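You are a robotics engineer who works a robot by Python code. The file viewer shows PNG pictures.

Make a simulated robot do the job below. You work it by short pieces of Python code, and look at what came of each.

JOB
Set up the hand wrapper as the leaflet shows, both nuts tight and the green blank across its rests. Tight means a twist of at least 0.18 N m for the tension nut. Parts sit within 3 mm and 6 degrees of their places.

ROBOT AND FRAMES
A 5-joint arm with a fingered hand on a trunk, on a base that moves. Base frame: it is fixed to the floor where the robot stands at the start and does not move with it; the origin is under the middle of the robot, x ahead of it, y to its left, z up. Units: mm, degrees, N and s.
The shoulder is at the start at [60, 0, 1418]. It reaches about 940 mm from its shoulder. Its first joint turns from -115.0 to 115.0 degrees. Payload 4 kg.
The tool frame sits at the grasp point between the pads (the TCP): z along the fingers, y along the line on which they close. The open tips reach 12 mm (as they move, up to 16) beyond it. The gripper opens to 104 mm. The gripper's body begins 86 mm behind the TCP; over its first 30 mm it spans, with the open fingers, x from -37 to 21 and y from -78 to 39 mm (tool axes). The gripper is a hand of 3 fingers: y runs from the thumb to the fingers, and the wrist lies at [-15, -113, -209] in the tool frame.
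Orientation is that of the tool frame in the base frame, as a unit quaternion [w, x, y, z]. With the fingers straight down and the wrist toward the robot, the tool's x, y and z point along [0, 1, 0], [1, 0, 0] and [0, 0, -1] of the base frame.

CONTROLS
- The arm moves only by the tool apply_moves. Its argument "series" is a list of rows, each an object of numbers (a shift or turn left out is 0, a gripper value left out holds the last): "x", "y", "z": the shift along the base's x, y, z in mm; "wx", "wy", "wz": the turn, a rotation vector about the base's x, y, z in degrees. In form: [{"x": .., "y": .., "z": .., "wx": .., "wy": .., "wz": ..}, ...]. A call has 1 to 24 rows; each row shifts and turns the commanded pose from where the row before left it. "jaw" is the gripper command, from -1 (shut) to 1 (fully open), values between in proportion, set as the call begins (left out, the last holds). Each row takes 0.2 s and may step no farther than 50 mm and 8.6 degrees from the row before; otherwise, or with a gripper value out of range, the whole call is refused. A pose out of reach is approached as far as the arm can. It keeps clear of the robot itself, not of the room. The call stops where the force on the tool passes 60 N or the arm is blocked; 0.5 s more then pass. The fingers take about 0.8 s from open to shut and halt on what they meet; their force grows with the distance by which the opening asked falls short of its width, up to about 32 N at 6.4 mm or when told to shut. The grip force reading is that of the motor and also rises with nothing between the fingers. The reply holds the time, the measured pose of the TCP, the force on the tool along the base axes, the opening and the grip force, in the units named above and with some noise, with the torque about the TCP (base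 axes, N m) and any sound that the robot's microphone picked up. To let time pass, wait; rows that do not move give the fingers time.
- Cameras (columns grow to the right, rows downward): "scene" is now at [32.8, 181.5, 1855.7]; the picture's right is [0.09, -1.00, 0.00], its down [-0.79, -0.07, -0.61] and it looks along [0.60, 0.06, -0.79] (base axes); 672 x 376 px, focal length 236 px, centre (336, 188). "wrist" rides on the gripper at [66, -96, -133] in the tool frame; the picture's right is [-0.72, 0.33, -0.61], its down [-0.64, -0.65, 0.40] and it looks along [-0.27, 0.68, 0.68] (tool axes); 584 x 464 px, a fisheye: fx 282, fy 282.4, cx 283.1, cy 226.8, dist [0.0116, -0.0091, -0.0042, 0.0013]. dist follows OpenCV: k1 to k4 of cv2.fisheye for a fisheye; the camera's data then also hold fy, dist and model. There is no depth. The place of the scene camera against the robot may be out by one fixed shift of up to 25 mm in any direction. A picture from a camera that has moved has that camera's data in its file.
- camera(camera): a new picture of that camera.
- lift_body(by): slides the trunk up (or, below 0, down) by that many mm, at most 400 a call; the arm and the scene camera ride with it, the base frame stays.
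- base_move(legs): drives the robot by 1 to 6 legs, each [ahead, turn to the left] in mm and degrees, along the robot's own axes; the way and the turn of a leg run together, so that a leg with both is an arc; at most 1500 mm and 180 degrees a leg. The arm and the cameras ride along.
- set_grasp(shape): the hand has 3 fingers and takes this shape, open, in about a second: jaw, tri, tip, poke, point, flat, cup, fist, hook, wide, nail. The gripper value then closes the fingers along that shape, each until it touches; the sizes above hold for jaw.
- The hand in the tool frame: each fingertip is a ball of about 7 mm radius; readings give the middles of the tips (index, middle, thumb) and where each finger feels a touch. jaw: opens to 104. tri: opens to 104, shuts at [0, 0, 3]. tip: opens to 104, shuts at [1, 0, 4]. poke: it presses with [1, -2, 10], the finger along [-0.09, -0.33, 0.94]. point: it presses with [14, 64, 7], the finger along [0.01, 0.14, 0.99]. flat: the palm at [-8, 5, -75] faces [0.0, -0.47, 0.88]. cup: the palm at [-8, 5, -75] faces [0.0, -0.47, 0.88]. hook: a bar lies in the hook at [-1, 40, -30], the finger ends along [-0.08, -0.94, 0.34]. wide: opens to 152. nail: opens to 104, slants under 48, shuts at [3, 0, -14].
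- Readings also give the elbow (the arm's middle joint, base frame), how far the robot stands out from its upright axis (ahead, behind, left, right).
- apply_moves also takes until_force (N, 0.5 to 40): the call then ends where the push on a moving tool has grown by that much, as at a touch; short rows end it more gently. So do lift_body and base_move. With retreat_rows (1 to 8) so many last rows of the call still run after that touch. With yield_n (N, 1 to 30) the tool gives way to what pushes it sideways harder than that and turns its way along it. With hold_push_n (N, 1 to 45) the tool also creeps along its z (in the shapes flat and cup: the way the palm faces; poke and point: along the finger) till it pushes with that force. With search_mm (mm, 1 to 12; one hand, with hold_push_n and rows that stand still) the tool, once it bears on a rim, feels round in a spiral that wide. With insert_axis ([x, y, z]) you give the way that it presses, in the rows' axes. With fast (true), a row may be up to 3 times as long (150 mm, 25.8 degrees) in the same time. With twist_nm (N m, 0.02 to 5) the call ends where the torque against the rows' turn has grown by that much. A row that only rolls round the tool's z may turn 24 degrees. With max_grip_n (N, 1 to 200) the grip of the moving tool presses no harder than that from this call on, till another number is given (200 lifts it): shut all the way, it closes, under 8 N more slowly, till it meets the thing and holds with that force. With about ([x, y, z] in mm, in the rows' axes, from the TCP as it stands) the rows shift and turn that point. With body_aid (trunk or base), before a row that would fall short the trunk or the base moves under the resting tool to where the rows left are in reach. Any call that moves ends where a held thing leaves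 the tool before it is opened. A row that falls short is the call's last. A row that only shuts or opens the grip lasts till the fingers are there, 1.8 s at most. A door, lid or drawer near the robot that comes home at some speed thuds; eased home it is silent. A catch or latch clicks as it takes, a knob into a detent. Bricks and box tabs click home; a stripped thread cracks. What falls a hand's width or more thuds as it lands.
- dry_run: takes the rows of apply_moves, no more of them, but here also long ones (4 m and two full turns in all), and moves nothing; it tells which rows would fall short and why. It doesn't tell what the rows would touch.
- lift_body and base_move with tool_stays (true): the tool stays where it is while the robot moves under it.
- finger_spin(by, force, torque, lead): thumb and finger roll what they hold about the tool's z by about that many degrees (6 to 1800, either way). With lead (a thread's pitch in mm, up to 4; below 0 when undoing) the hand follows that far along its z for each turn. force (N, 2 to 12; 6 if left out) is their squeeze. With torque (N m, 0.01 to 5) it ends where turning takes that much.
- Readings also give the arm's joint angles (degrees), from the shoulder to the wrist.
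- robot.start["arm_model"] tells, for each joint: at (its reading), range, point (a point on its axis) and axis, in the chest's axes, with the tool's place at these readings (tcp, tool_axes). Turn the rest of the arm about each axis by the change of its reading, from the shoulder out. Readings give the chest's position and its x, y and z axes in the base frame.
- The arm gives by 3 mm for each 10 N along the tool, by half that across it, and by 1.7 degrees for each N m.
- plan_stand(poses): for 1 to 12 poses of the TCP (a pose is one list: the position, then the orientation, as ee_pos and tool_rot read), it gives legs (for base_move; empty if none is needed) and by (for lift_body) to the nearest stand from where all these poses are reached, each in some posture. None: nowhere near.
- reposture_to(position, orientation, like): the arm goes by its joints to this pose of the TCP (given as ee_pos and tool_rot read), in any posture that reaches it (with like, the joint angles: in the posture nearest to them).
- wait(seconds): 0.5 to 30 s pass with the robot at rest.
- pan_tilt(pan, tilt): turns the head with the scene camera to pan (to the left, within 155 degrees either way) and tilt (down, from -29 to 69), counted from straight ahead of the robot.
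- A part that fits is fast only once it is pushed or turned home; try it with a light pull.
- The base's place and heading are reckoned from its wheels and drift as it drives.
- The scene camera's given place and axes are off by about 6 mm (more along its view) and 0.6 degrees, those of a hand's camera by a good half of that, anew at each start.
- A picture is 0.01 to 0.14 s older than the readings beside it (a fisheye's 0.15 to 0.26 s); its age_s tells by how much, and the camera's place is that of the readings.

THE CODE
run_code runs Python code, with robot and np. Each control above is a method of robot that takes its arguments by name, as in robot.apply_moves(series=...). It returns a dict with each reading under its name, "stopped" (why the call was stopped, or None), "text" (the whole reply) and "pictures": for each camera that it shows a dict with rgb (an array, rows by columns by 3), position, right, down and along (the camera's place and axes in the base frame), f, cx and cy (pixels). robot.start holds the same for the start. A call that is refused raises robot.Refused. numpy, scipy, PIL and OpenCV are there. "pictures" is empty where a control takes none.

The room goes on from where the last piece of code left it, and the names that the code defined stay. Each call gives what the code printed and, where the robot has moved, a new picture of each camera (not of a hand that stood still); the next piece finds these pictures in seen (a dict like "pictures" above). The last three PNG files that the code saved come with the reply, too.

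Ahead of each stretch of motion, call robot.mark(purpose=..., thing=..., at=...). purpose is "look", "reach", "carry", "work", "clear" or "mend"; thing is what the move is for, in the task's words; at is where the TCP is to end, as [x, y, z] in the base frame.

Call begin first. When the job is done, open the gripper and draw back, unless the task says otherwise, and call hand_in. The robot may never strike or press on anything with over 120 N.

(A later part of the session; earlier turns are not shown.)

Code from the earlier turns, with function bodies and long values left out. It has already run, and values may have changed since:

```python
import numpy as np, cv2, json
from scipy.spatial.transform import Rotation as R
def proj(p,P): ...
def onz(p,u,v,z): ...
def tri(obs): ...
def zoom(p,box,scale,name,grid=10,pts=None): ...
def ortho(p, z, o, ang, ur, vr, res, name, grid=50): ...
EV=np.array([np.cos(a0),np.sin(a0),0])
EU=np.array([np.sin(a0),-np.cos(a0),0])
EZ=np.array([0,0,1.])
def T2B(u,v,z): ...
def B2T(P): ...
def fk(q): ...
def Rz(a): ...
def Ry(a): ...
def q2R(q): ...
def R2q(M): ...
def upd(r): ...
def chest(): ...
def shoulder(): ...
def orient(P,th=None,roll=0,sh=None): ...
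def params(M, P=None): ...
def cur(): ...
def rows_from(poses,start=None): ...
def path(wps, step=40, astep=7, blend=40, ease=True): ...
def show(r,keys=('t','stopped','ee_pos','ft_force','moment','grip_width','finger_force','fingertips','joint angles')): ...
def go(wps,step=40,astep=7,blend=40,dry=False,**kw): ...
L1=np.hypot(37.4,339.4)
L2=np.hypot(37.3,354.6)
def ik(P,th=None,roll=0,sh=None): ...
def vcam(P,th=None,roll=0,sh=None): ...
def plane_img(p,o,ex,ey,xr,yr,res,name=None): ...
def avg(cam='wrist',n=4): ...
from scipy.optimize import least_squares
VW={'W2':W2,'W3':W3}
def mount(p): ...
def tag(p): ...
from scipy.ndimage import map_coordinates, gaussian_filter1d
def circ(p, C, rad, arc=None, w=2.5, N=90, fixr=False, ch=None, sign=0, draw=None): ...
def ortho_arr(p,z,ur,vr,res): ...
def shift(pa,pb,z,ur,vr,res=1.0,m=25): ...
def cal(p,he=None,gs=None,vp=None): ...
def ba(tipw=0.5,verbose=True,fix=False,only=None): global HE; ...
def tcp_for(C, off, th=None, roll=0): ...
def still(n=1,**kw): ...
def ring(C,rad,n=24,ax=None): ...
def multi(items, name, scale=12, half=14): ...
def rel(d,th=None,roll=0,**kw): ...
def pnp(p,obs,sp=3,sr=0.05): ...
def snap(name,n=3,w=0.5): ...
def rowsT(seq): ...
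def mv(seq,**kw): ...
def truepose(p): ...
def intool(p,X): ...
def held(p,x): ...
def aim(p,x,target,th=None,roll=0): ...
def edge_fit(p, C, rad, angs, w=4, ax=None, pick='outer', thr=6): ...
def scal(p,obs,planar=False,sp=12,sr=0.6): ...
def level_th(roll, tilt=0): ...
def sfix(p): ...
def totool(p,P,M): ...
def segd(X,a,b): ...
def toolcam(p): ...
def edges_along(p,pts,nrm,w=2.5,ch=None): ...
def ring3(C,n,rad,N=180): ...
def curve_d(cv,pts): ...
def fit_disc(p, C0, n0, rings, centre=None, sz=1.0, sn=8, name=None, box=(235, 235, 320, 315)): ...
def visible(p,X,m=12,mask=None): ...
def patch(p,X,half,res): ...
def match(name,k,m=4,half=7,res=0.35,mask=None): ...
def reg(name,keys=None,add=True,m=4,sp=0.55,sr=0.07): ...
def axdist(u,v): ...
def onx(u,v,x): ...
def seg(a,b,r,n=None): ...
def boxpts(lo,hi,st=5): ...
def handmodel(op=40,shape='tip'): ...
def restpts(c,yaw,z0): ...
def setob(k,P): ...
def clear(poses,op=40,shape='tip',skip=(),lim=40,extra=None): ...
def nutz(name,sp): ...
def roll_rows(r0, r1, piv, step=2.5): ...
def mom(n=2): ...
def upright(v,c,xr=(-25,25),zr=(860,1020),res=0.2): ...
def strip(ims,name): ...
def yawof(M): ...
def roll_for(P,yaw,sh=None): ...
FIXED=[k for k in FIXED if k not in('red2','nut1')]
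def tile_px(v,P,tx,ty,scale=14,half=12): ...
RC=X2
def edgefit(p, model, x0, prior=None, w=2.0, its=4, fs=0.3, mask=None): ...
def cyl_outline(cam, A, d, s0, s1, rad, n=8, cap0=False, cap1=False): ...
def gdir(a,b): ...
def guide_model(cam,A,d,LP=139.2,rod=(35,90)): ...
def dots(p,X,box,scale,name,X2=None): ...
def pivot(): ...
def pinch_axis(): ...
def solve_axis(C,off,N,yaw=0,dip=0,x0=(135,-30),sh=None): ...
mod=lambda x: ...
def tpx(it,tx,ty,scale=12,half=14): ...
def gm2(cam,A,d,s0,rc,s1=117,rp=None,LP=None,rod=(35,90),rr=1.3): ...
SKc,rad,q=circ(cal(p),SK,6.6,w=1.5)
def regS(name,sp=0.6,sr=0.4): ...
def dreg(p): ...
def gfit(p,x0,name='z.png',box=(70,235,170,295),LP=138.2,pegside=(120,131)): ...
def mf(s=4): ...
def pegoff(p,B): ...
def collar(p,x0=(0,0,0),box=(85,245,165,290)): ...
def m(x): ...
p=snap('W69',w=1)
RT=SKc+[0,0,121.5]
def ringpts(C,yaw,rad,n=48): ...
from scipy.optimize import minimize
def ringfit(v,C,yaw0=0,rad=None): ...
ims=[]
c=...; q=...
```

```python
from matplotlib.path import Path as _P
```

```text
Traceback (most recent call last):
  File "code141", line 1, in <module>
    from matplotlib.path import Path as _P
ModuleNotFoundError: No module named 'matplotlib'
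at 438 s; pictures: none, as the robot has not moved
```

```python
RD=dict(W=56.0,T=18.0,H=115.0,w=40.0,h=22.0,D=20.0,f=5.5)
def rpoly(D):
    W,w,h,H,f,dd=D['W']/2,D['w']/2,D['h'],D['H'],D['f'],D['D']
    return np.array([(-w,0),(w,0),(w,h),(W,h),(W,H),(W-f,H),(0,H-dd),(-W+f,H),(-W,H),(-W,h),(-w,h)])
def rframe(yaw,a=0,b=0):
    # columns: long axis, thin axis, up ; yaw = long axis, degrees ccw from u ; a,b tilts about long, thin axes
    L=np.cos(np.radians(yaw))*EU+np.sin(np.radians(yaw))*EV; Tn=np.cross(EZ,L)
    return np.c_[L,Tn,EZ]@R.from_rotvec(np.radians([a,b,0])).as_matrix()
def rest_samples(cam,O,F,D,st=3.0,creases=False):
    # returns list of (edge type, index, side, t, local normal) on the silhouette
    c=F.T@(cam-O); Pn=rpoly(D); n=len(Pn); T=D['T']/2; out=[]
    nor=[np.array([Pn[(i+1)%n][1]-Pn[i][1],0,-(Pn[(i+1)%n][0]-Pn[i][0])]) for i in range(n)]; nor=[x/np.linalg.norm(x) for x in nor]
    fr=[nor[i]@(c-[Pn[i][0],0,Pn[i][1]])>0 for i in range(n)]
    for i in range(n):
        a,b=Pn[i],Pn[(i+1)%n]; Ln=np.linalg.norm(b-a)
        for s in(1,-1):
            ff=s*c[1]>T
            if ff!=fr[i] and Ln>6:
                k=max(2,int(Ln/(st if Ln<50 else 2*st)))
                for t in np.linspace(2/Ln,1-2/Ln,k): out.append((0,i,s,t,nor[i]+[0,s,0]))
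        e0=Pn[i]-Pn[i-1]; e1=b-a
        if fr[i]!=fr[i-1] and e0[0]*e1[1]-e0[1]*e1[0]>0:
            for t in np.linspace(-0.75,0.75,5): out.append((1,i,0,t,nor[i]+nor[i-1]))
    X=rest_pts(out,np.zeros(3),np.eye(3),D)[0]; keep=[]
    poly=Pn.astype(np.float32).reshape(-1,1,2)
    for j,x in enumerate(X):
        x=x+0.8*out[j][4]/np.linalg.norm(out[j][4]); d=(c-x)/np.linalg.norm(c-x); hit=False
        for s in np.r_[np.arange(-60,130,1.5)]:
            q=x+s*d
            if abs(q[1])<T and cv2.pointPolygonTest(poly,(float(q[0]),float(q[2])),False)>0: hit=True; break
        if not hit: keep.append(out[j])
    return keep
def rest_pts(S,O,F,D):
    Pn=rpoly(D); n=len(Pn); T=D['T']/2; X=[];Nn=[];Tg=[]
    for ty,i,s,t,nn in S:
        if ty==0: e=Pn[(i+1)%n]-Pn[i]; q=Pn[i]+t*e; X.append([q[0],s*T,q[1]]); Tg.append(np.array([e[0],0,e[1]])/np.linalg.norm(e))
        else: X.append([Pn[i][0],t*T,Pn[i][1]]); Tg.append([0,1,0])
        Nn.append(nn)
    return O+np.array(X)@F.T,np.array(Nn)@F.T,np.array(Tg,float)@F.T
def find_edges(p,X,Nn,Tg,w,sign=1,thr=4):
    im=np.asarray(p['rgb'],float); uv=proj(p,X); tg=proj(p,X+0.3*Tg)-uv; tg/=np.linalg.norm(tg,axis=1)[:,None]
    n=np.c_[tg[:,1],-tg[:,0]]; n*=np.sign(((proj(p,X+0.2*Nn)-uv)*n).sum(1))[:,None]
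    t=np.linspace(-w,w,41); pr=0
    for o in(-1,0,1):
        q=uv[:,None,:]+n[:,None,:]*t[None,:,None]+o*tg[:,None,:]
        pr=pr+np.stack([map_coordinates(im[...,c],[q[...,1],q[...,0]],order=3,mode='nearest') for c in range(3)],-1)/3
    G=np.gradient(gaussian_filter1d(pr,1.5,axis=1),t,axis=1); g=np.linalg.norm(G,axis=-1)
    if sign: g=g*(G[...,1]*sign>0)
    j=g.argmax(1); st=g[np.arange(len(j)),j]; ok=(j>1)&(j<39)&(st>thr)&(np.hypot(uv[:,0]-283,uv[:,1]-227)<296)&(uv[:,1]>3)&(uv[:,1]<460)&(uv[:,0]>3)&(uv[:,0]<580)
    return uv+n*t[j][:,None],n,np.clip(st/15,0,1)*ok
HANDPOLY=np.array([(232,250),(300,205),(352,152),(420,160),(520,200),(584,180),(584,464),(460,464),(455,380),(390,300),(330,345),(232,335)],np.float32).reshape(-1,1,2)
def offhand(uv,poly=None): return np.array([cv2.pointPolygonTest(HANDPOLY if poly is None else poly,(float(a),float(b)),False)<0 for a,b in uv])
def fit_rests(views,x0,dims=(),D0=None,ws=(3,2,1.3),shift=0.5):
    D0=dict(D0 or RD); x=np.r_[x0,[D0[k] for k in dims],np.zeros(2*len(views))]; nd=3+len(dims)
    def un(x): D=dict(D0); D.update(zip(dims,x[3:nd])); return T2B(x[0],x[1],861.5),rframe(x[2]),D
    for w in ws:
        O,F,D=un(x); data=[]
        for v in views:
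            c=cal(VW[v]); S=rest_samples(c['position'],O,F,D); X,Nn,Tg=rest_pts(S,O,F,D); E,n,wt=find_edges(c,X,Nn,Tg,w); wt*=offhand(E); data.append((c,S,E,n,wt))
        def f(y):
            O,F,D=un(y); return np.r_[np.concatenate([((proj(c,rest_pts(S,O,F,D)[0])+y[nd+2*i:nd+2*i+2]-E)*n).sum(1)*wt/0.3 for i,(c,S,E,n,wt) in enumerate(data)]),y[nd:]/shift*3,(y[3:nd]-[D0[k] for k in dims])/2]
        so=least_squares(f,x,loss='cauchy',f_scale=1.5); x=so.x
    O,F,D=un(x); print(x[:3].round(2),{k:round(float(D[k]),2) for k in dims},x[nd:].round(1),[int((d[4]>0).sum()) for d in data])
    ims=[]
    for c,S,E,n,wt in data:
        X=rest_pts(S,O,F,D)[0]; uv=proj(c,X); lo=np.maximum(uv.min(0)-6,0).astype(int); hi=(uv.max(0)+6).astype(int)
        ims.append(dots(c,X[wt>0],(*lo,*hi),max(2,int(500/max(hi-lo))),None))
    return x[:3],D,ims
xf,Df,ims=fit_rests(['W29','W28','W51','W53','W7','W6'],[-34,881,-21],dims=('W','T','H','w','h','D','f')); strip(ims[:4],'g1.png')
for v in ('W42','W43','W44'): print(v,'vp' in VW[v])
xn,Dn,ims=fit_rests(['W15','W16','W17','W42','W43'],[91.7,507,-39],dims=('W','T','H','w','h'),D0=Df,shift=1); strip(ims[:4],'g2.png')
```

```text
[-36.15 884.78 -17.  ] {'W': 55.1, 'T': 17.68, 'H': 114.26, 'w': 38.77, 'h': 21.93, 'D': 21.49, 'f': 5.99} [-0.3  0.1 -0.1 -0.2  0.1 -0.   0.   0.1  0.3 -0.1  0.  -0.2] [92, 91, 86, 86, 65, 49]
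W42 False
W43 False
W44 False
[ 91.84 506.96 -39.11] {'W': 55.2, 'T': 17.56, 'H': 114.57, 'w': 39.06, 'h': 22.01} [-0.1 -0.5 -0.2 -0.6  0.9  0.3 -0.   0.5  0.   0.1] [71, 50, 45, 62, 40]
at 438 s; pictures: g1.png, g2.png
```

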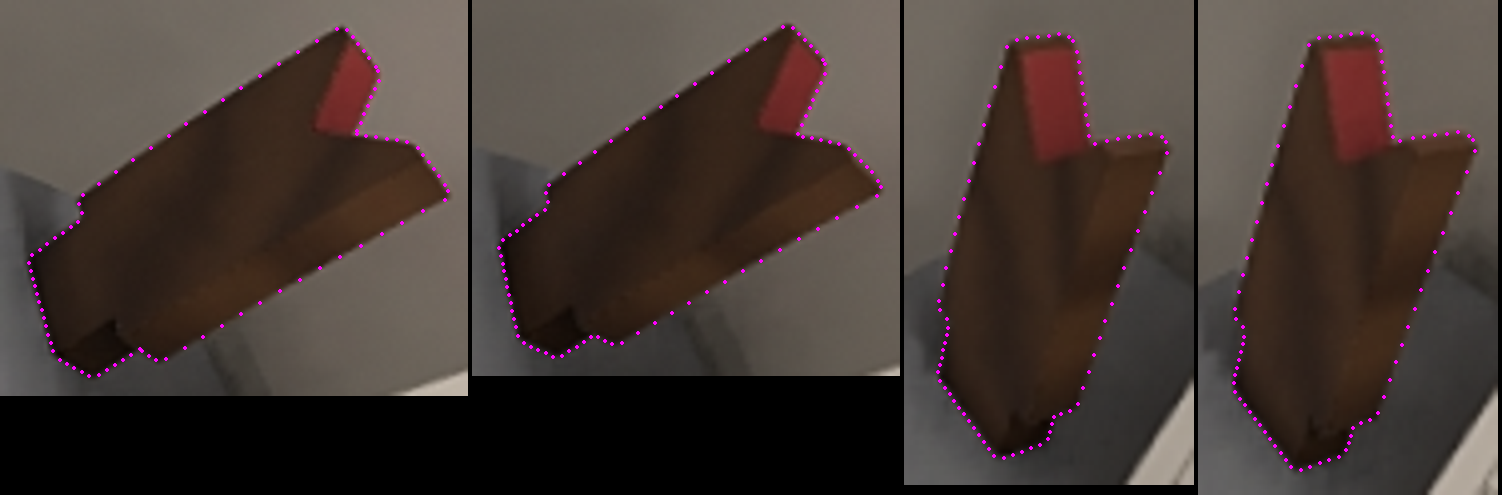

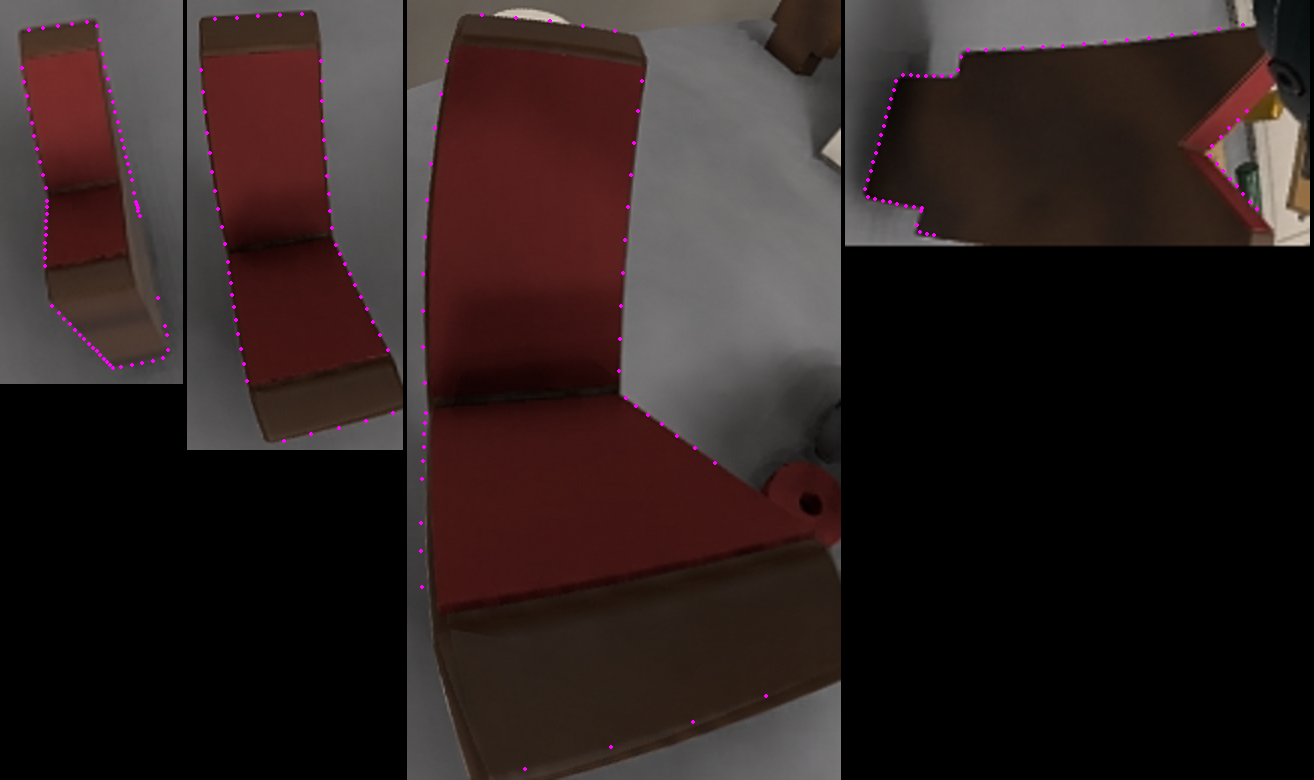

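```python
RD=dict(W=55.2,T=17.6,H=114.5,w=39.0,h=22.0,D=21.5,f=6.0)
setob('near',restpts((91.8,507),-39.1,861.5)); setob('far',restpts((-36.15,884.8),-17,861.5))
PY=np.array([0,1.,0]); PR=np.array([0,-1.0,3.5]); HG=102.0
SL=T2B(274.8,575.4,900.4); SR=T2B(654.6,573.5,900.4)
for nm,C,yw in [('near',T2B(91.8,507,861.5+HG),-50.9),('L',SL+[0,0,HG-22],0.3),('Lh',SL+[0,0,HG+15],0.3),('far',T2B(-36.15,884.8,861.5+HG),-73),('R',SR+[0,0,HG-22],0.3),('Rh',SR+[0,0,HG+15],0.3)]:
    P,th,ro=solve_axis(C,PR,PY,yaw=yw,x0=(130,-30)); M,_=orient(P,th,ro)
    print(nm,B2T(P).round(),round(th,1),round(ro,1),ik(P,th,ro),'lean',round(np.degrees(np.arccos(-M[2,2])),1),clear([(P,M)],80,'tip',lim=60))
print(L1,L2)
```

```text
near [ 90. 507. 967.] 140.0 -25.9 [ 64.9  65.8 130.1 -55.8 -25.9] lean 16.3 {'near': (10, 'thumb', 0)}
L [275. 576. 984.] 143.0 -0.5 [ 33.7  61.2 129.  -47.2  -0.5] lean 0.3 {}
Lh [ 275.  576. 1021.] 143.0 -0.5 [ 33.7  54.1 133.1 -44.3  -0.5] lean 0.3 {}
far [-38. 882. 966.] 118.8 -65.5 [ 60.8  93.7  47.9 -22.9 -65.5] lean 52.9 {'leaflet': (19, 'thumb', 0), 'far': (10, 'thumb', 0)}
R [652. 575. 983.] 128.0 -53.9 [ -6.1  68.6 109.5 -50.1 -53.9] lean 39.5 {'guide': (37, 'palm', 0)}
Rh [ 652.  575. 1020.] 128.0 -53.9 [ -6.1  62.4 113.9 -48.2 -53.9] lean 39.5 {'guide': (47, 'thumb', 0)}
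341.4544186271427 356.55637702893495
at 438 s; pictures: none, as the robot has not moved
```

```python
CN=T2B(91.84,506.96,861.5+HG)
Pn,thn,ron=solve_axis(CN,PR,PY,yaw=-50.9,x0=(130,-30))
Mn,_=orient(Pn,thn,ron)
th0,ro0,_=params(cur()[1])
wps=[(cur()[0]+T2B(-70,0,35),126,-46),(T2B(170,490,1050),thn,ron),(Pn-Mn[:,2]*30,thn,ron)]
ps=path(wps,blend=60); print(len(ps),clear(ps[:3],45,'tip',lim=50),clear(ps[3:],78,'tip',lim=50))
robot.mark(purpose='reach',thing='rest',at=Pn.round(1).tolist())
r=go(wps,blend=60,jaw=0.5)
p=snap('W70'); reg('W70',[k for k in FIXED if k!='sLoBR'])
```

```text
14 {'guide': (28, 'thumb', 0)} {'near': (14, 'thumb', 10)}
{'t': 439.1, 'stopped': None, 'ee_pos': [659.6, -115.8, 1055.8], 'ft_force': [0.2, 1.0, -0.5], 'moment': [-0.01, 0.0, 0.0], 'grip_width': 77.2, 'finger_force': 0.1, 'fingertips': [[0.4, 46.1, 4.0], [-9.2, -4.2, -46.3], [-0.7, -47.5, 3.0]], 'joint angles': [16.0, 59.1, 0.0, 146.7, 0.0, -78.8, -44.0]}
   ['out of reach, approached as far as the arm can: row 4 (row 4: joint 3 at its end (1 is at the shoulder); short by 29.0 mm and 4.0 degrees)', "joints allow a turn about the tool's z of: [0.0, 0.0]"]
reg W70 [-1.47  0.89 -0.59] [-0.01 -0.03  0.03] {'plBL': [-0.7, -0.5], 'plFL': [1.0, -2.2], 'sLoFR': [-0.2, 0.1], 'sLoBL': [-0.1, -0.2], 'sLiFR': [-0.1, 0.3], 'sLiFL': [-0.1, 0.7], 'sLiBL': [0.1, -0.1], 'sLiBR': [-0.1, 0.1], 'boardBL': [-0.2, -0.3], 'rackFR': [1.0, 0.6]}
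at 440 s; pictures: scene, wrist
```

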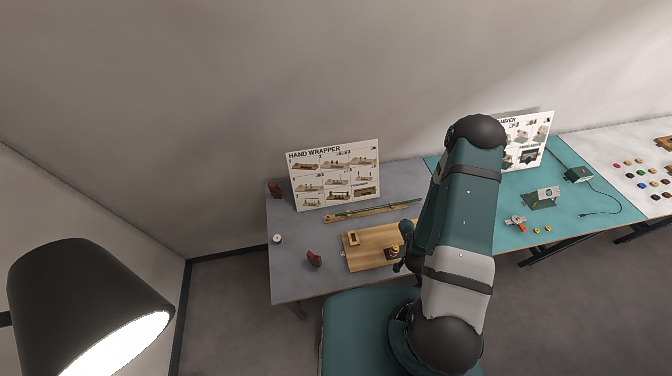

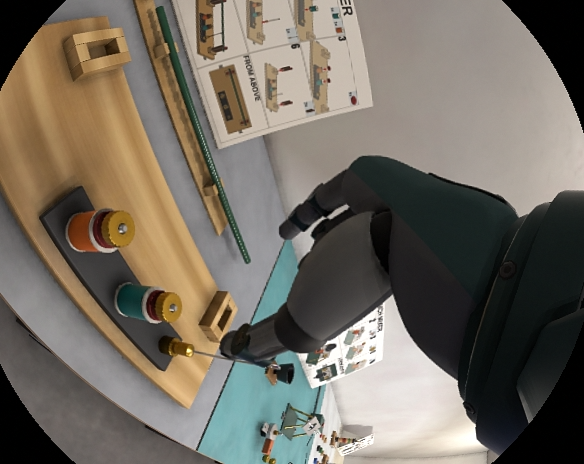

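```python
def chk(wps,op,shape='tip',skip=(),lim=45,extra=None,**kw):
    ps=path(wps,**kw); J=[]
    for P,M in ps:
        th,ro,_=params(M,P); j=ik(P,th,ro); J.append(j if j is not None else [np.nan]*5)
    J=np.array(J); print(len(ps),'q2',np.nanmin(J[:,1]),np.nanmax(J[:,1]),'elbow',J[:,2].min(),J[:,2].max(),'wrist',np.nanmin(J[:,3]),np.nanmax(J[:,3]),clear(ps,op,shape,skip,lim,extra))
    return np.isfinite(J).all() and J[:,2].max()<146
wps=[(T2B(385,545,1048),134,-37),(T2B(200,560,1030),139,-28),(Pn-Mn[:,2]*42+T2B(12,12,0),thn,ron),(Pn-Mn[:,2]*30,thn,ron)]
if chk(wps,78,blend=80):
    r=go(wps,blend=80)
    p=snap('W71'); reg('W71',[k for k in FIXED if k!='sLoBR'])
    x,D_,ims=fit_rests(['W71'],[91.8,507,-39.1],D0=RD,shift=0.05); strip(ims,'g1.png')
```

```text
12 q2 53.8 60.4 elbow 134.0 145.9 wrist -75.5 -52.7 {'near': (14, 'thumb', 11)}
{'t': 442.6, 'stopped': None, 'ee_pos': [456.7, 214.5, 998.6], 'ft_force': [0.2, -0.8, 0.4], 'moment': [-0.01, -0.03, 0.02], 'grip_width': 77.2, 'finger_force': 0.0, 'fingertips': [[0.4, 46.1, 4.0], [-9.2, -4.2, -46.3], [-0.7, -47.5, 3.0]], 'joint angles': [-45.0, 59.8, 0.0, 134.5, 0.0, -54.2, -25.4]}
   ["joints allow a turn about the tool's z of: [0.0, 0.0]"]
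reg W71 [-0.14  0.29  0.06] [ 0.01 -0.01  0.02] {'sLoFL': [0.3, -0.1], 'sLiBL': [-0.2, 0.0]}
[ 91.49 507.17 -39.28] {} [ 0. -0.] [52]
at 443 s; pictures: scene, wrist, g1.png
```

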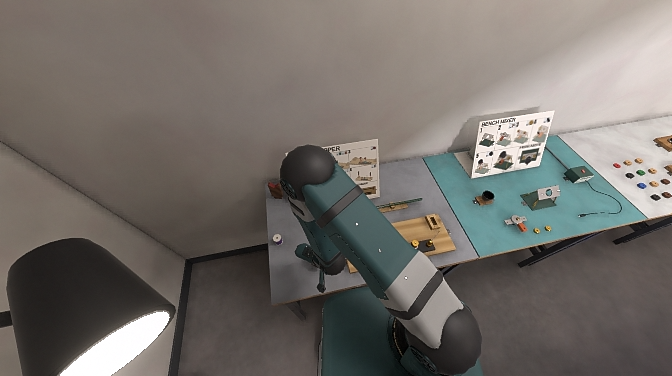

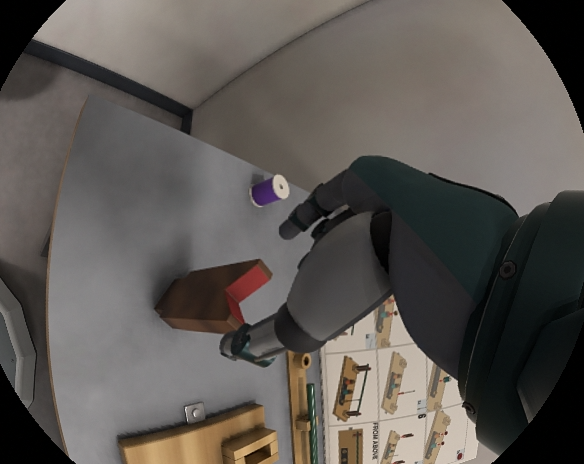

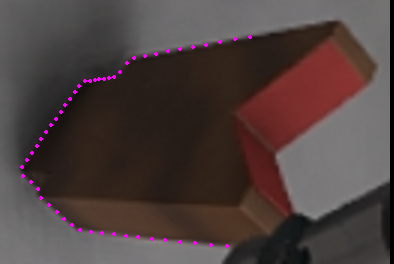

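```python
CN=T2B(91.6,507.1,861.5+HG)
dP,Q=dreg(p)
Pn,thn,ron=solve_axis(CN-dP,PR,PY,yaw=-50.8,x0=(130,-30))
r=go([(Pn,thn,ron)],step=12,jaw=0.35)
p=snap('W72'); reg('W72',[k for k in FIXED if k!='sLoBR'])
x,D_,ims=fit_rests(['W72'],[91.6,507.1,-39.2],D0=RD,shift=0.05)
xt=intool(p,T2B(x[0],x[1],861.5+HG)); print(xt.round(2), (truepose(p)[1].T@rframe(x[2])[:,0]).round(3))
if abs(xt[0])<2 and abs(xt[1]+1)<2.5:
    r=still(1,jaw=-1,max_grip_n=3)
    p=snap('W73'); reg('W73',[k for k in FIXED if k!='sLoBR'])
    x,D_,ims=fit_rests(['W73'],x,D0=RD,shift=0.05)
strip(ims,'g1.png')
```

```text
{'t': 444.4, 'stopped': None, 'ee_pos': [470.4, 209.8, 966.7], 'ft_force': [-0.9, 0.0, -0.4], 'moment': [0.02, -0.03, 0.0], 'grip_width': 72.1, 'finger_force': 0.1, 'fingertips': [[0.1, 42.0, 3.8], [-9.2, -4.2, -46.3], [-0.1, -41.5, 2.4]], 'joint angles': [-43.1, 65.9, 0.0, 130.2, 0.0, -56.0, -26.1]}
   ["joints allow a turn about the tool's z of: [0.0, 0.0]"]
reg W72 [-0.14  0.48  0.2 ] [ 0.03 -0.03  0.01] {'sLiBL': [0.1, -0.2], 'purple': [0.1, 0.1]}
[ 91.66 507.19 -38.98] {} [-0. -0.] [50]
[ 1.41 -0.01  3.39] [-0.002 -1.     0.002]
{'t': 446.4, 'stopped': None, 'ee_pos': [470.6, 210.0, 966.6], 'ft_force': [0.7, 0.0, 0.1], 'moment': [-0.03, 0.03, -0.02], 'grip_width': 54.8, 'finger_force': 3.0, 'fingertips': [[-0.2, 35.2, 4.6], [-9.0, -3.2, -50.6], [-0.3, -33.6, 2.8]], 'joint angles': [-43.1, 65.9, 0.0, 130.1, 0.0, -55.9, -26.1]}
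   ['mean force: [0.02, 0.01, -0.01]', 'touch: [[-1.1, 29.6, 3.9], -, [0.0, -26.7, 3.4]]', "joints allow a turn about the tool's z of: [0.0, 0.0]"]
reg W73 [-0.13  0.39  0.33] [ 0.03 -0.03  0.01] {'sLiBL': [0.1, -0.1], 'purple': [0.1, 0.0]}
[ 91.79 507.22 -39.21] {} [ 0. -0.] [50]
at 447 s; pictures: scene, wrist, g1.png
```

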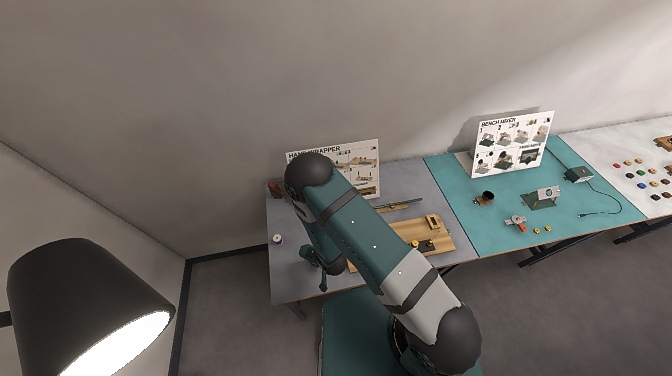

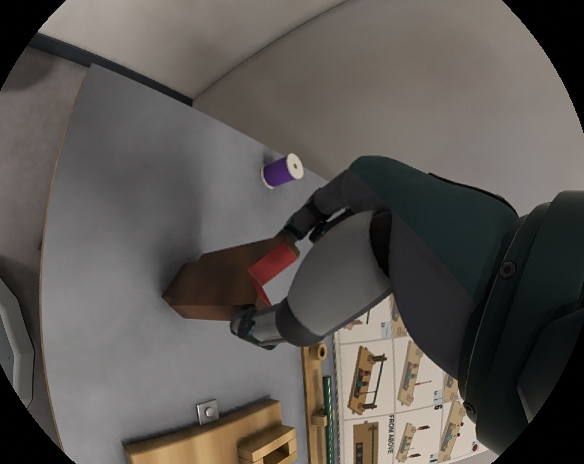

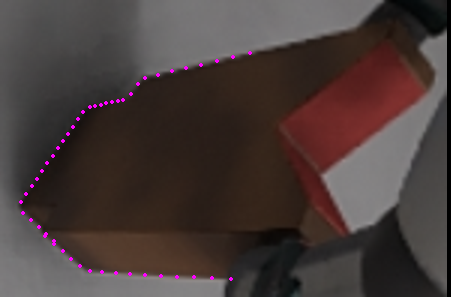

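```python
PVr=intool(p,T2B(x[0],x[1],861.5+HG)); Nr=-(truepose(p)[1].T@rframe(x[2])[:,0]); print(PVr.round(2),Nr.round(3))
Fr_tool=truepose(p)[1].T@rframe(x[2]+180); Or_tool=intool(p,T2B(x[0],x[1],861.5))
wL=solve_axis(SL+[0,0,HG+12],PVr,Nr,yaw=0.3,x0=(140,0))
wm=solve_axis(T2B(185,550,861.5+HG+66),PVr,Nr,yaw=-24,x0=(140,-10))
P0=cur()[0]; th0,ro0,_=params(cur()[1])
wps=[(P0+[0,0,50],th0,ro0),wm,wL]
robot.mark(purpose='carry',thing='rest',at=(wL[0]+[0,0,-34]).round(1).tolist())
if chk(wps,56,skip=('near',),step=25,astep=5,blend=35):
    r=go(wps,step=25,astep=5,blend=35)
    p=snap('W74',w=3); reg('W74',[k for k in FIXED if k!='sLoBR'])
    zoom(cal(p),(130,220,330,390),6,'z.png')
```

```text
[ 1.36 -0.01  3.47] [-0.002  1.    -0.001]
14 q2 52.7 63.9 elbow 131.3 136.6 wrist -55.1 -44.6 {}
{'t': 450.1, 'stopped': None, 'ee_pos': [630.2, 96.4, 1015.2], 'ft_force': [-0.2, -0.3, -0.8], 'moment': [0.02, 0.01, 0.0], 'grip_width': 52.2, 'finger_force': 3.5, 'fingertips': [[0.5, 34.1, 4.2], [-8.7, -4.1, -53.3], [0.5, -32.6, 3.5]], 'joint angles': [-11.9, 55.1, 0.0, 132.7, 0.0, -44.5, -1.0]}
   ['touch: [[-0.5, 29.4, 3.5], -, [-0.5, -27.2, 3.1]]', "joints allow a turn about the tool's z of: [0.0, 0.0]"]
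reg W74 [0.21 0.14 0.33] [-0.04 -0.03  0.03] {'sLiFR': [0.4, -0.0], 'rackFL': [-0.2, -0.4], 'rackFR': [0.2, 0.1], 'leafBL': [-0.2, 0.3]}
at 453 s; pictures: scene, wrist, z.png
```

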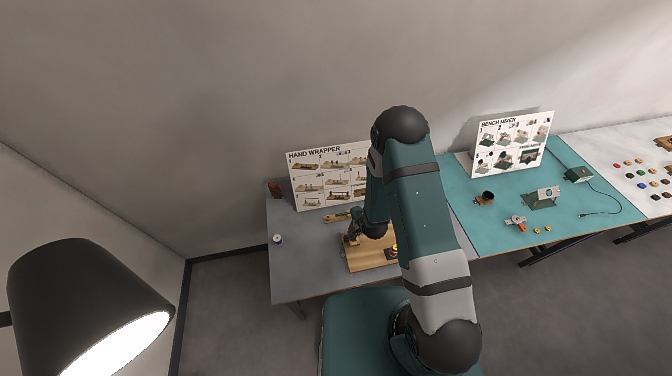

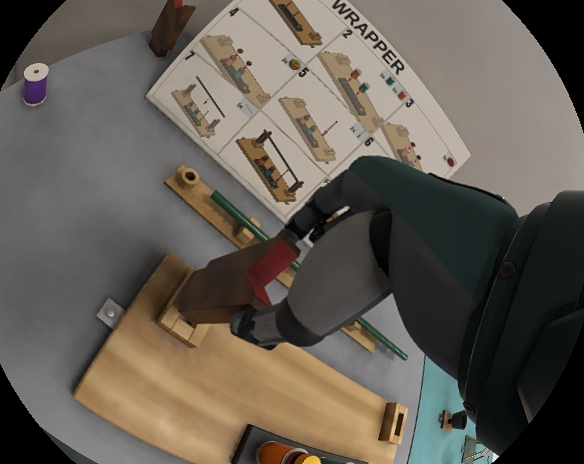

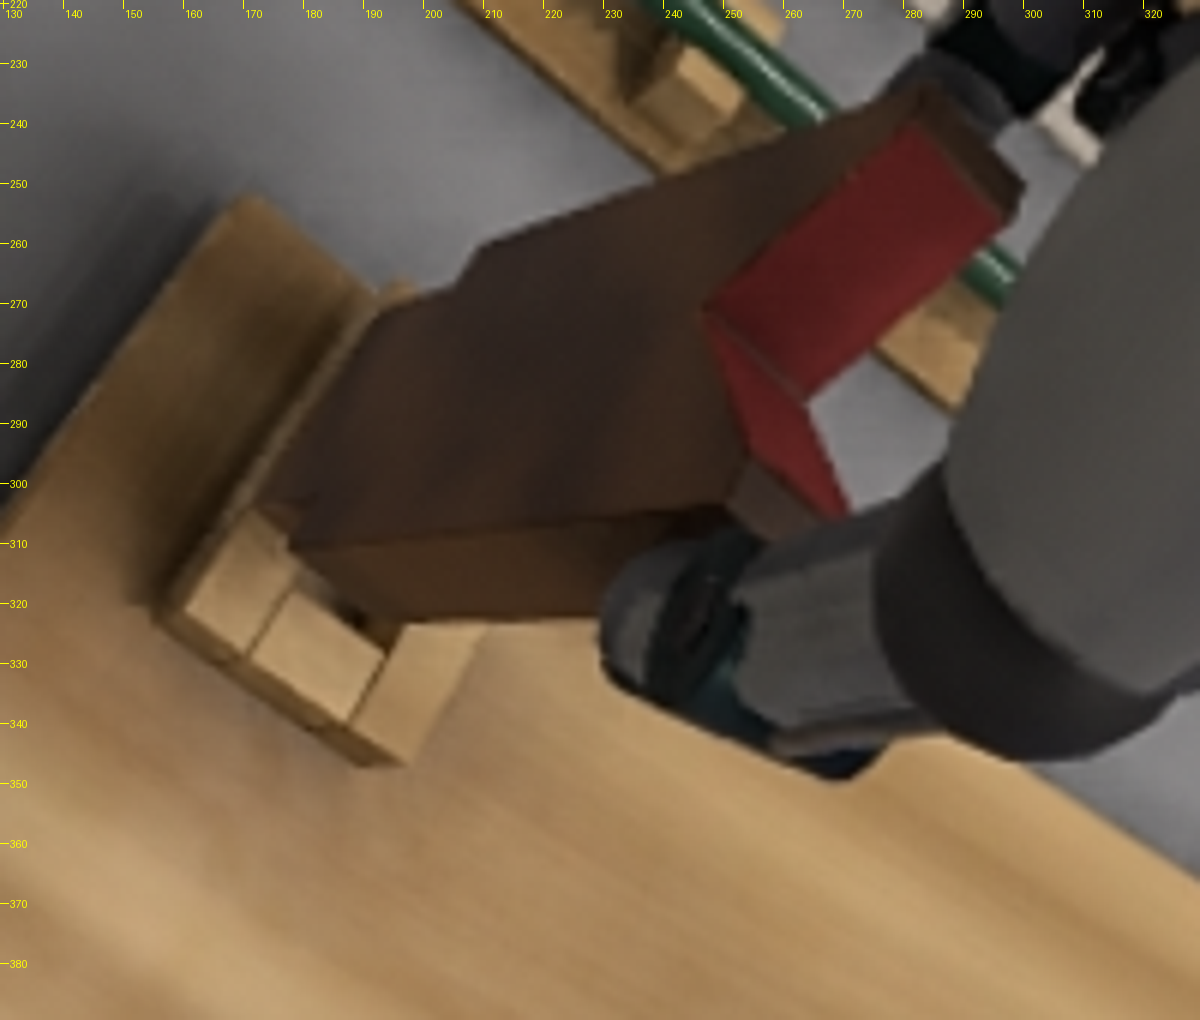

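```python
HP56=np.array([(227,322),(236,307),(255,303),(272,300),(286,296),(290,275),(303,245),(303,222),(352,152),(420,160),(520,200),(584,180),(584,464),(460,464),(455,380),(390,300),(330,350),(262,353),(227,335)],np.float32).reshape(-1,1,2)
IDX56=np.array([(275,236),(283,224),(305,220),(305,246),(298,244)],np.float32).reshape(-1,1,2)
def fit_held(p,x0=(0,0,90),name='z.png',box=(140,220,320,360),psd=0.35,zmin=None,show_=True,sock=None):
    c=cal(p); A0=held(p,PVr); Nw=truepose(p)[1]@Nr; cam=c['position']
    def un(x): F=rframe(x[2],x[0],x[1]); return A0+x[3:6]-F[:,2]*HG,F
    x=np.r_[x0,0,0,0]
    for w in (4,3,2,1.3):
        O,F=un(x); S=rest_samples(cam,O,F,RD,st=2.5); X,Nn,Tg=rest_pts(S,O,F,RD); E,n,wt=find_edges(c,X,Nn,Tg,w,sign=1); wt*=offhand(E,HP56)*offhand(E,IDX56)
        if zmin is not None: wt*=X[:,2]>zmin
        def f(y):
            O,F=un(y); return np.r_[((proj(c,rest_pts(S,O,F,RD)[0])-E)*n).sum(1)*wt/0.3,y[3:6]/psd*2,np.degrees(np.cross(F[:,0],Nw))/0.5]
        so=least_squares(f,x,loss='cauchy',f_scale=1.5); x=so.x
    O,F=un(x); X=rest_pts(S,O,F,RD)[0]; rr=so.fun[:len(wt)][wt>0]*0.3
    print('tilt long/thin, yaw',x[:3].round(2),'dA',B2T(x[3:6]).round(2),'n',int((wt>0).sum()),'med',np.median(np.abs(rr)).round(2),'tenon end',B2T(O).round(2),'up',B2T(F[:,2]).round(3),'pivot',B2T(A0+x[3:6]).round(1))
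    if show_: dots(c,X[wt>0],box,7,name,sock)
    return x,O,F
def sock_model(C,yaw,iw=9.4,il=20.5,ow=21.2,ol=33.9):
    F=rframe(yaw); X=[];Nn=[];Tg=[]
    for (hw,hl,sg) in((iw,il,1),(ow,ol,-1)):
        for s in(1,-1):
            for t in np.linspace(-hl+2,hl-2,12): X.append([t,s*hw,0]); Nn.append([0,s*sg,0]); Tg.append([1,0,0])
            for t in np.linspace(-hw+2,hw-2,6 if sg>0 else 12): X.append([s*hl,t,0]); Nn.append([s*sg,0,0]); Tg.append([0,1,0])
    return C+np.array(X)@F.T,np.array(Nn,float)@F.T,np.array(Tg,float)@F.T
res=[fit_held(p,(a,0,89.7),show_=False) for a in (0,4,8)]
x,O,F=fit_held(p,res[1][0][:3],sock=sock_model(SL,89.7)[0]); print(B2T(O-SL).round(2))
```

```text
tilt long/thin, yaw [ 9.   -0.39 89.24] dA [0.17 0.12 0.04] n 78 med 0.19 tenon end [260.03 576.31 911.88] up [ 0.156 -0.009  0.988] pivot [ 276.   575.4 1012.6]
tilt long/thin, yaw [ 9.   -0.39 89.25] dA [0.18 0.13 0.05] n 78 med 0.19 tenon end [260.03 576.31 911.88] up [ 0.156 -0.009  0.988] pivot [ 276.   575.4 1012.6]
tilt long/thin, yaw [ 9.01 -0.38 89.22] dA [0.18 0.13 0.05] n 78 med 0.19 tenon end [260.02 576.3  911.88] up [ 0.156 -0.009  0.988] pivot [ 276.   575.4 1012.6]
tilt long/thin, yaw [ 9.   -0.39 89.22] dA [0.18 0.13 0.04] n 78 med 0.18 tenon end [260.02 576.31 911.88] up [ 0.156 -0.009  0.988] pivot [ 276.   575.4 1012.6]
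[-14.78   0.91  11.48]
at 453 s; pictures: z.png
```

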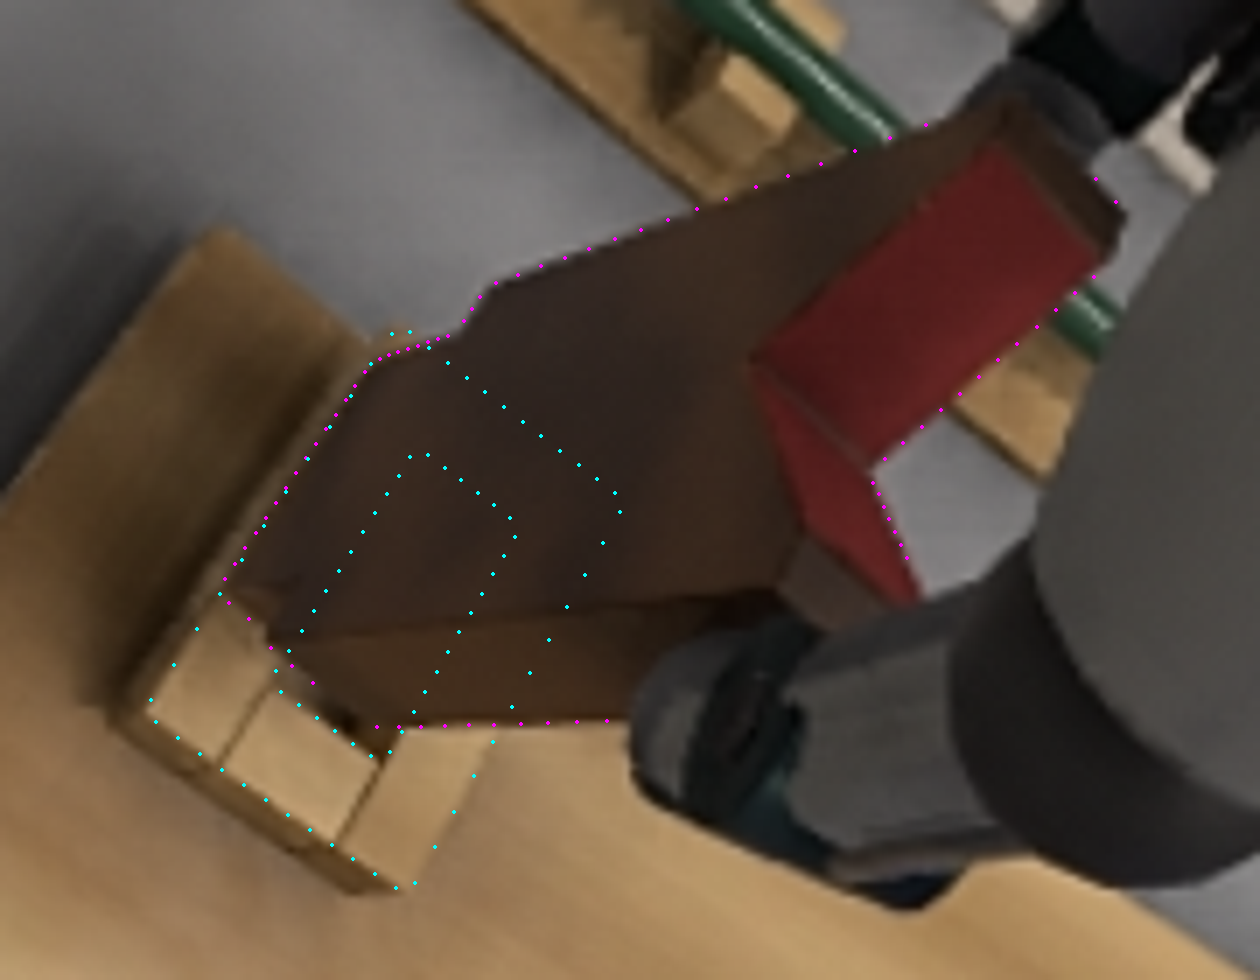

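```python
def sock_fit(views,C0,yaw0,dims0=(9.4,20.5,21.2,33.9),free=True,maskf=None,ws=(2,1.3),shift=0.3,zsd=0.5,yawsd=1):
    x=np.r_[0,0,0,yaw0,dims0,np.zeros(2*len(views))]
    mk=lambda y:sock_model(C0+T2B(*y[:3]),y[3],*y[4:8])
    for w in ws:
        X,Nn,Tg=mk(x); data=[]
        for v in views:
            c=cal(VW[v]); E,n,wt=find_edges(c,X,Nn,Tg,w,sign=1,thr=5); wt*=offhand(E)
            if maskf is not None: wt*=maskf(c,E)
            data.append((c,E,n,wt))
        f=lambda y:np.r_[np.concatenate([((proj(c,mk(y)[0])+y[8+2*i:10+2*i]-E)*n).sum(1)*wt/0.3 for i,(c,E,n,wt) in enumerate(data)]),y[8:]/shift*3,y[2]/zsd,(y[3]-yaw0)/yawsd,(y[4:8]-dims0)/(1 if free else 0.005)]
        so=least_squares(f,x,loss='cauchy' if free else 'soft_l1',f_scale=1.5); x=so.x
    return C0+T2B(*x[:3]),x[3],x[4:8],[(int((d[3]>0).sum())) for d in data],mk(x)[0],data
C,yw,dm,n,X,data=sock_fit(['W13','W14','W19','W20','W46','W48','W50','W15','W18','W2'],SL,89.7); print(B2T(C).round(2),yw.round(2),dm.round(2),n)
ims=[]
for c,E,nn,wt in [data[1],data[6],data[7]]:
    uv=proj(c,X); lo=np.maximum(uv.min(0)-6,0).astype(int); hi=(uv.max(0)+6).astype(int); ims.append(dots(c,X[wt>0],(*lo,*hi),int(600/max(hi-lo)),None))
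strip(ims,'g1.png'); SL2,SLyaw,SD=C,yw,dm
C,yw,dm,n,X,data=sock_fit(['W56','W58','W59','W63','W65','W69','W70'],SR,89.7); print(B2T(C).round(2),yw.round(2),dm.round(2),n); SR2=C; SDR=dm
ims=[]
for c,E,nn,wt in [data[1],data[5],data[6]]:
    uv=proj(c,X); lo=np.maximum(uv.min(0)-6,0).astype(int); hi=(uv.max(0)+6).astype(int); ims.append(dots(c,X[wt>0],(*lo,*hi),int(600/max(hi-lo)),None))
strip(ims,'g2.png')
```

```text
[274.48 575.32 900.53] 89.67 [ 9.53 20.56 21.14 33.84] [84, 84, 84, 84, 84, 84, 84, 45, 84, 84]
[654.89 573.49 900.14] 89.76 [ 9.5  20.47 21.53 34.24] [84, 84, 84, 84, 84, 84, 69]
at 453 s; pictures: g1.png, g2.png
```

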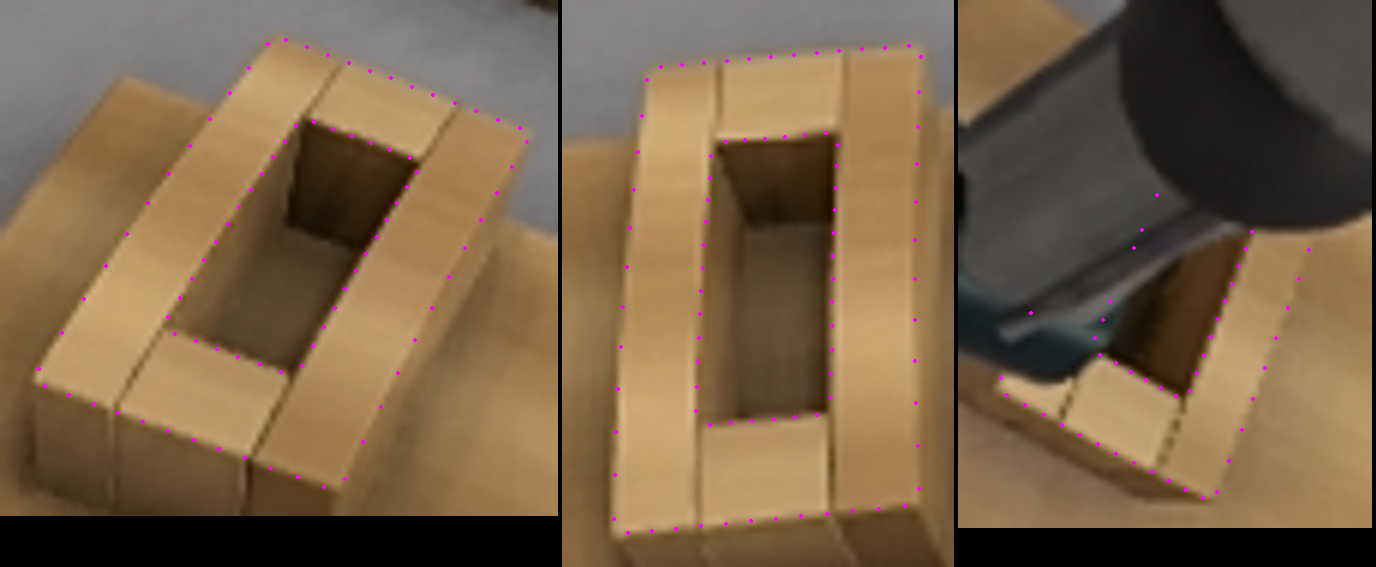

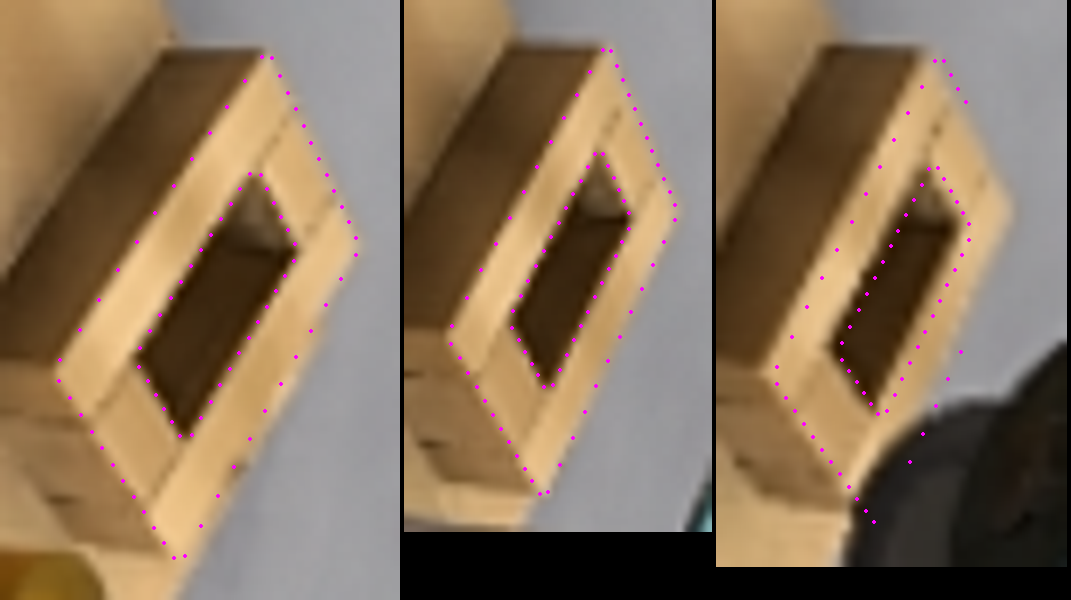

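```python
def rest_mask(c,O,F,grow=1.5):
    m=np.zeros((464*4,584*4),np.uint8); Pn=rpoly(RD); T=RD['T']/2
    Pd=np.vstack([np.linspace(Pn[i],Pn[(i+1)%len(Pn)],6)[:-1] for i in range(len(Pn))])
    for t in np.linspace(-T,T,40):
        uv=proj(c,O+np.c_[Pd[:,0],np.full(len(Pd),t),Pd[:,1]]@F.T); cv2.fillPoly(m,[np.round((uv+.5)*4).astype(np.int32)],255)
    m=cv2.dilate(m,np.ones((int(grow*8)+1,)*2,np.uint8))
    return lambda c_,E:np.array([m[int(np.clip((b+.5)*4,0,1855)),int(np.clip((a+.5)*4,0,2335))]==0 for a,b in E])
def relfit(name,S0,x0,dims,box=(140,220,320,360),zmin=None):
    p=VW[name]; c=cal(p); x,O,F=fit_held(p,x0,show_=False,zmin=zmin)
    C,yw,dm,n,X,data=sock_fit([name],S0,89.7,dims,free=False,maskf=rest_mask(c,O,F),shift=0.01,zsd=0.05,yawsd=0.05,ws=(2,1.5))
    S=rest_samples(c['position'],O,F,RD,st=2.5); dots(c,rest_pts(S,O,F,RD)[0],box,7,'z.png',X[data[0][3]>0])
    print('socket',B2T(C).round(2),n,'tenon-socket',B2T(O-C).round(2)); return x,O,F,C
x,O,F,C=relfit('W74',SL2,x[:3],SD)
def plan_rest(p,O,F,target,yaw=0.3,dip=0,x0=(140,0)):
    dP,Q=dreg(p); Pt,Mt=truepose(p); ot=Mt.T@(O-Pt); Ft=Mt.T@F; K=p['M'].T@Q@p['M']
    P,th,ro=solve_axis(target-dP,K@ot,K@Ft[:,0],yaw=yaw,dip=dip,x0=x0); M,_=orient(P,th,ro)
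    up=B2T(M@K@Ft[:,2]); print('move',B2T(P-p['P']).round(2),'th,roll',round(th,2),round(ro,2),'up then',up.round(3))
    return cur()[0]+(P-p['P']),th,ro
w=plan_rest(p,O,F,C+[0,0,3.5])
```

```text
tilt long/thin, yaw [ 9.01 -0.39 89.24] dA [0.18 0.13 0.05] n 78 med 0.19 tenon end [260.02 576.31 911.89] up [ 0.156 -0.009  0.988] pivot [ 276.   575.4 1012.6]
socket [274.69 575.47 900.53] [28] tenon-socket [-14.67   0.83  11.35]
move [11.98  0.03 -7.44] th,roll 143.66 -3.53 up then [ 0.131 -0.001  0.991]
at 453 s; pictures: z.png
```

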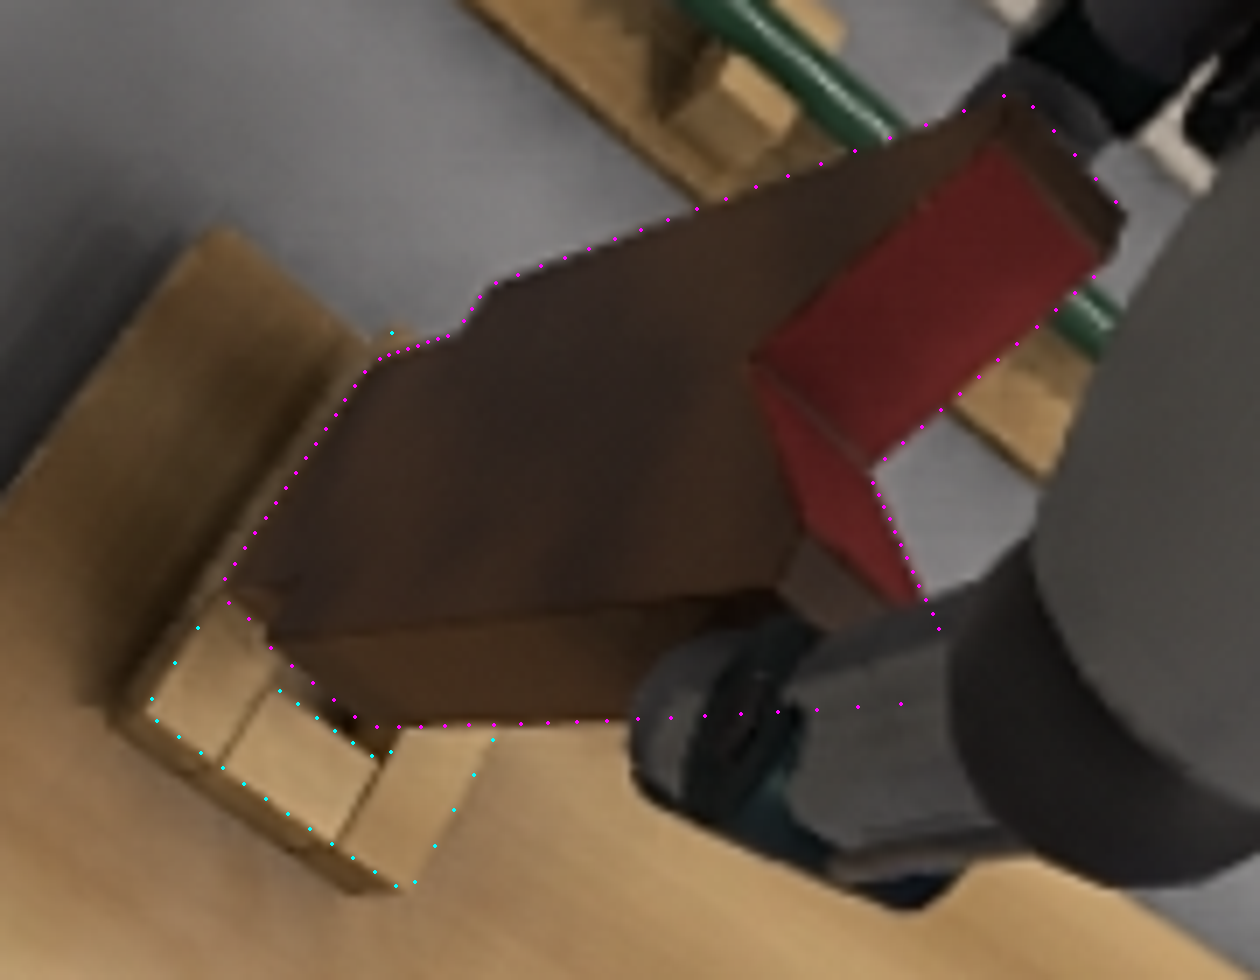

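```python
w=plan_rest(p,O,F,C+[0,0,4.0])
r=go([w],step=5,astep=1.5,until_force=2)
p=snap('W75',w=2.5); reg('W75',['rackFL','rackFR','leafBL','boardBL','plBL','purple'])
x,O,F,C=relfit('W75',SL2,(7.5,0,89.7),SD); print(mf(1))
```

```text
move [11.98  0.03 -6.94] th,roll 143.66 -3.53 up then [ 0.131 -0.001  0.991]
{'t': 454.2, 'stopped': None, 'ee_pos': [636.4, 87.6, 1009.0], 'ft_force': [0.0, -0.3, -0.9], 'moment': [0.01, 0.01, -0.04], 'grip_width': 52.2, 'finger_force': 3.0, 'fingertips': [[0.5, 34.1, 4.2], [-8.7, -4.1, -53.3], [0.5, -32.6, 3.5]], 'joint angles': [-10.5, 56.2, 0.0, 131.9, 0.0, -44.6, -3.1]}
   ['touch: [[-0.3, 29.0, 4.3], -, [0.0, -27.3, 3.4]]', "joints allow a turn about the tool's z of: [0.0, 0.0]"]
reg W75 [0.03 0.3  0.2 ] [-0.01 -0.04 -0.  ] {'rackFL': [-0.0, -0.4], 'rackFR': [0.2, -0.0], 'leafBL': [0.0, 0.4]}
tilt long/thin, yaw [ 7.92 -0.42 89.82] dA [0.17 0.01 0.04] n 72 med 0.19 tenon end [272.58 575.41 905.43] up [ 0.138 -0.008  0.99 ] pivot [ 286.6  574.6 1006.5]
socket [274.22 575.05 900.53] [26] tenon-socket [-1.65  0.36  4.89]
(array([-0.04,  0.22, -0.62]), ['touch: [[0.4, 28.8, 4.0], -, [-0.3, -26.5, 3.1]]'])
at 458 s; pictures: scene, wrist, z.png
```

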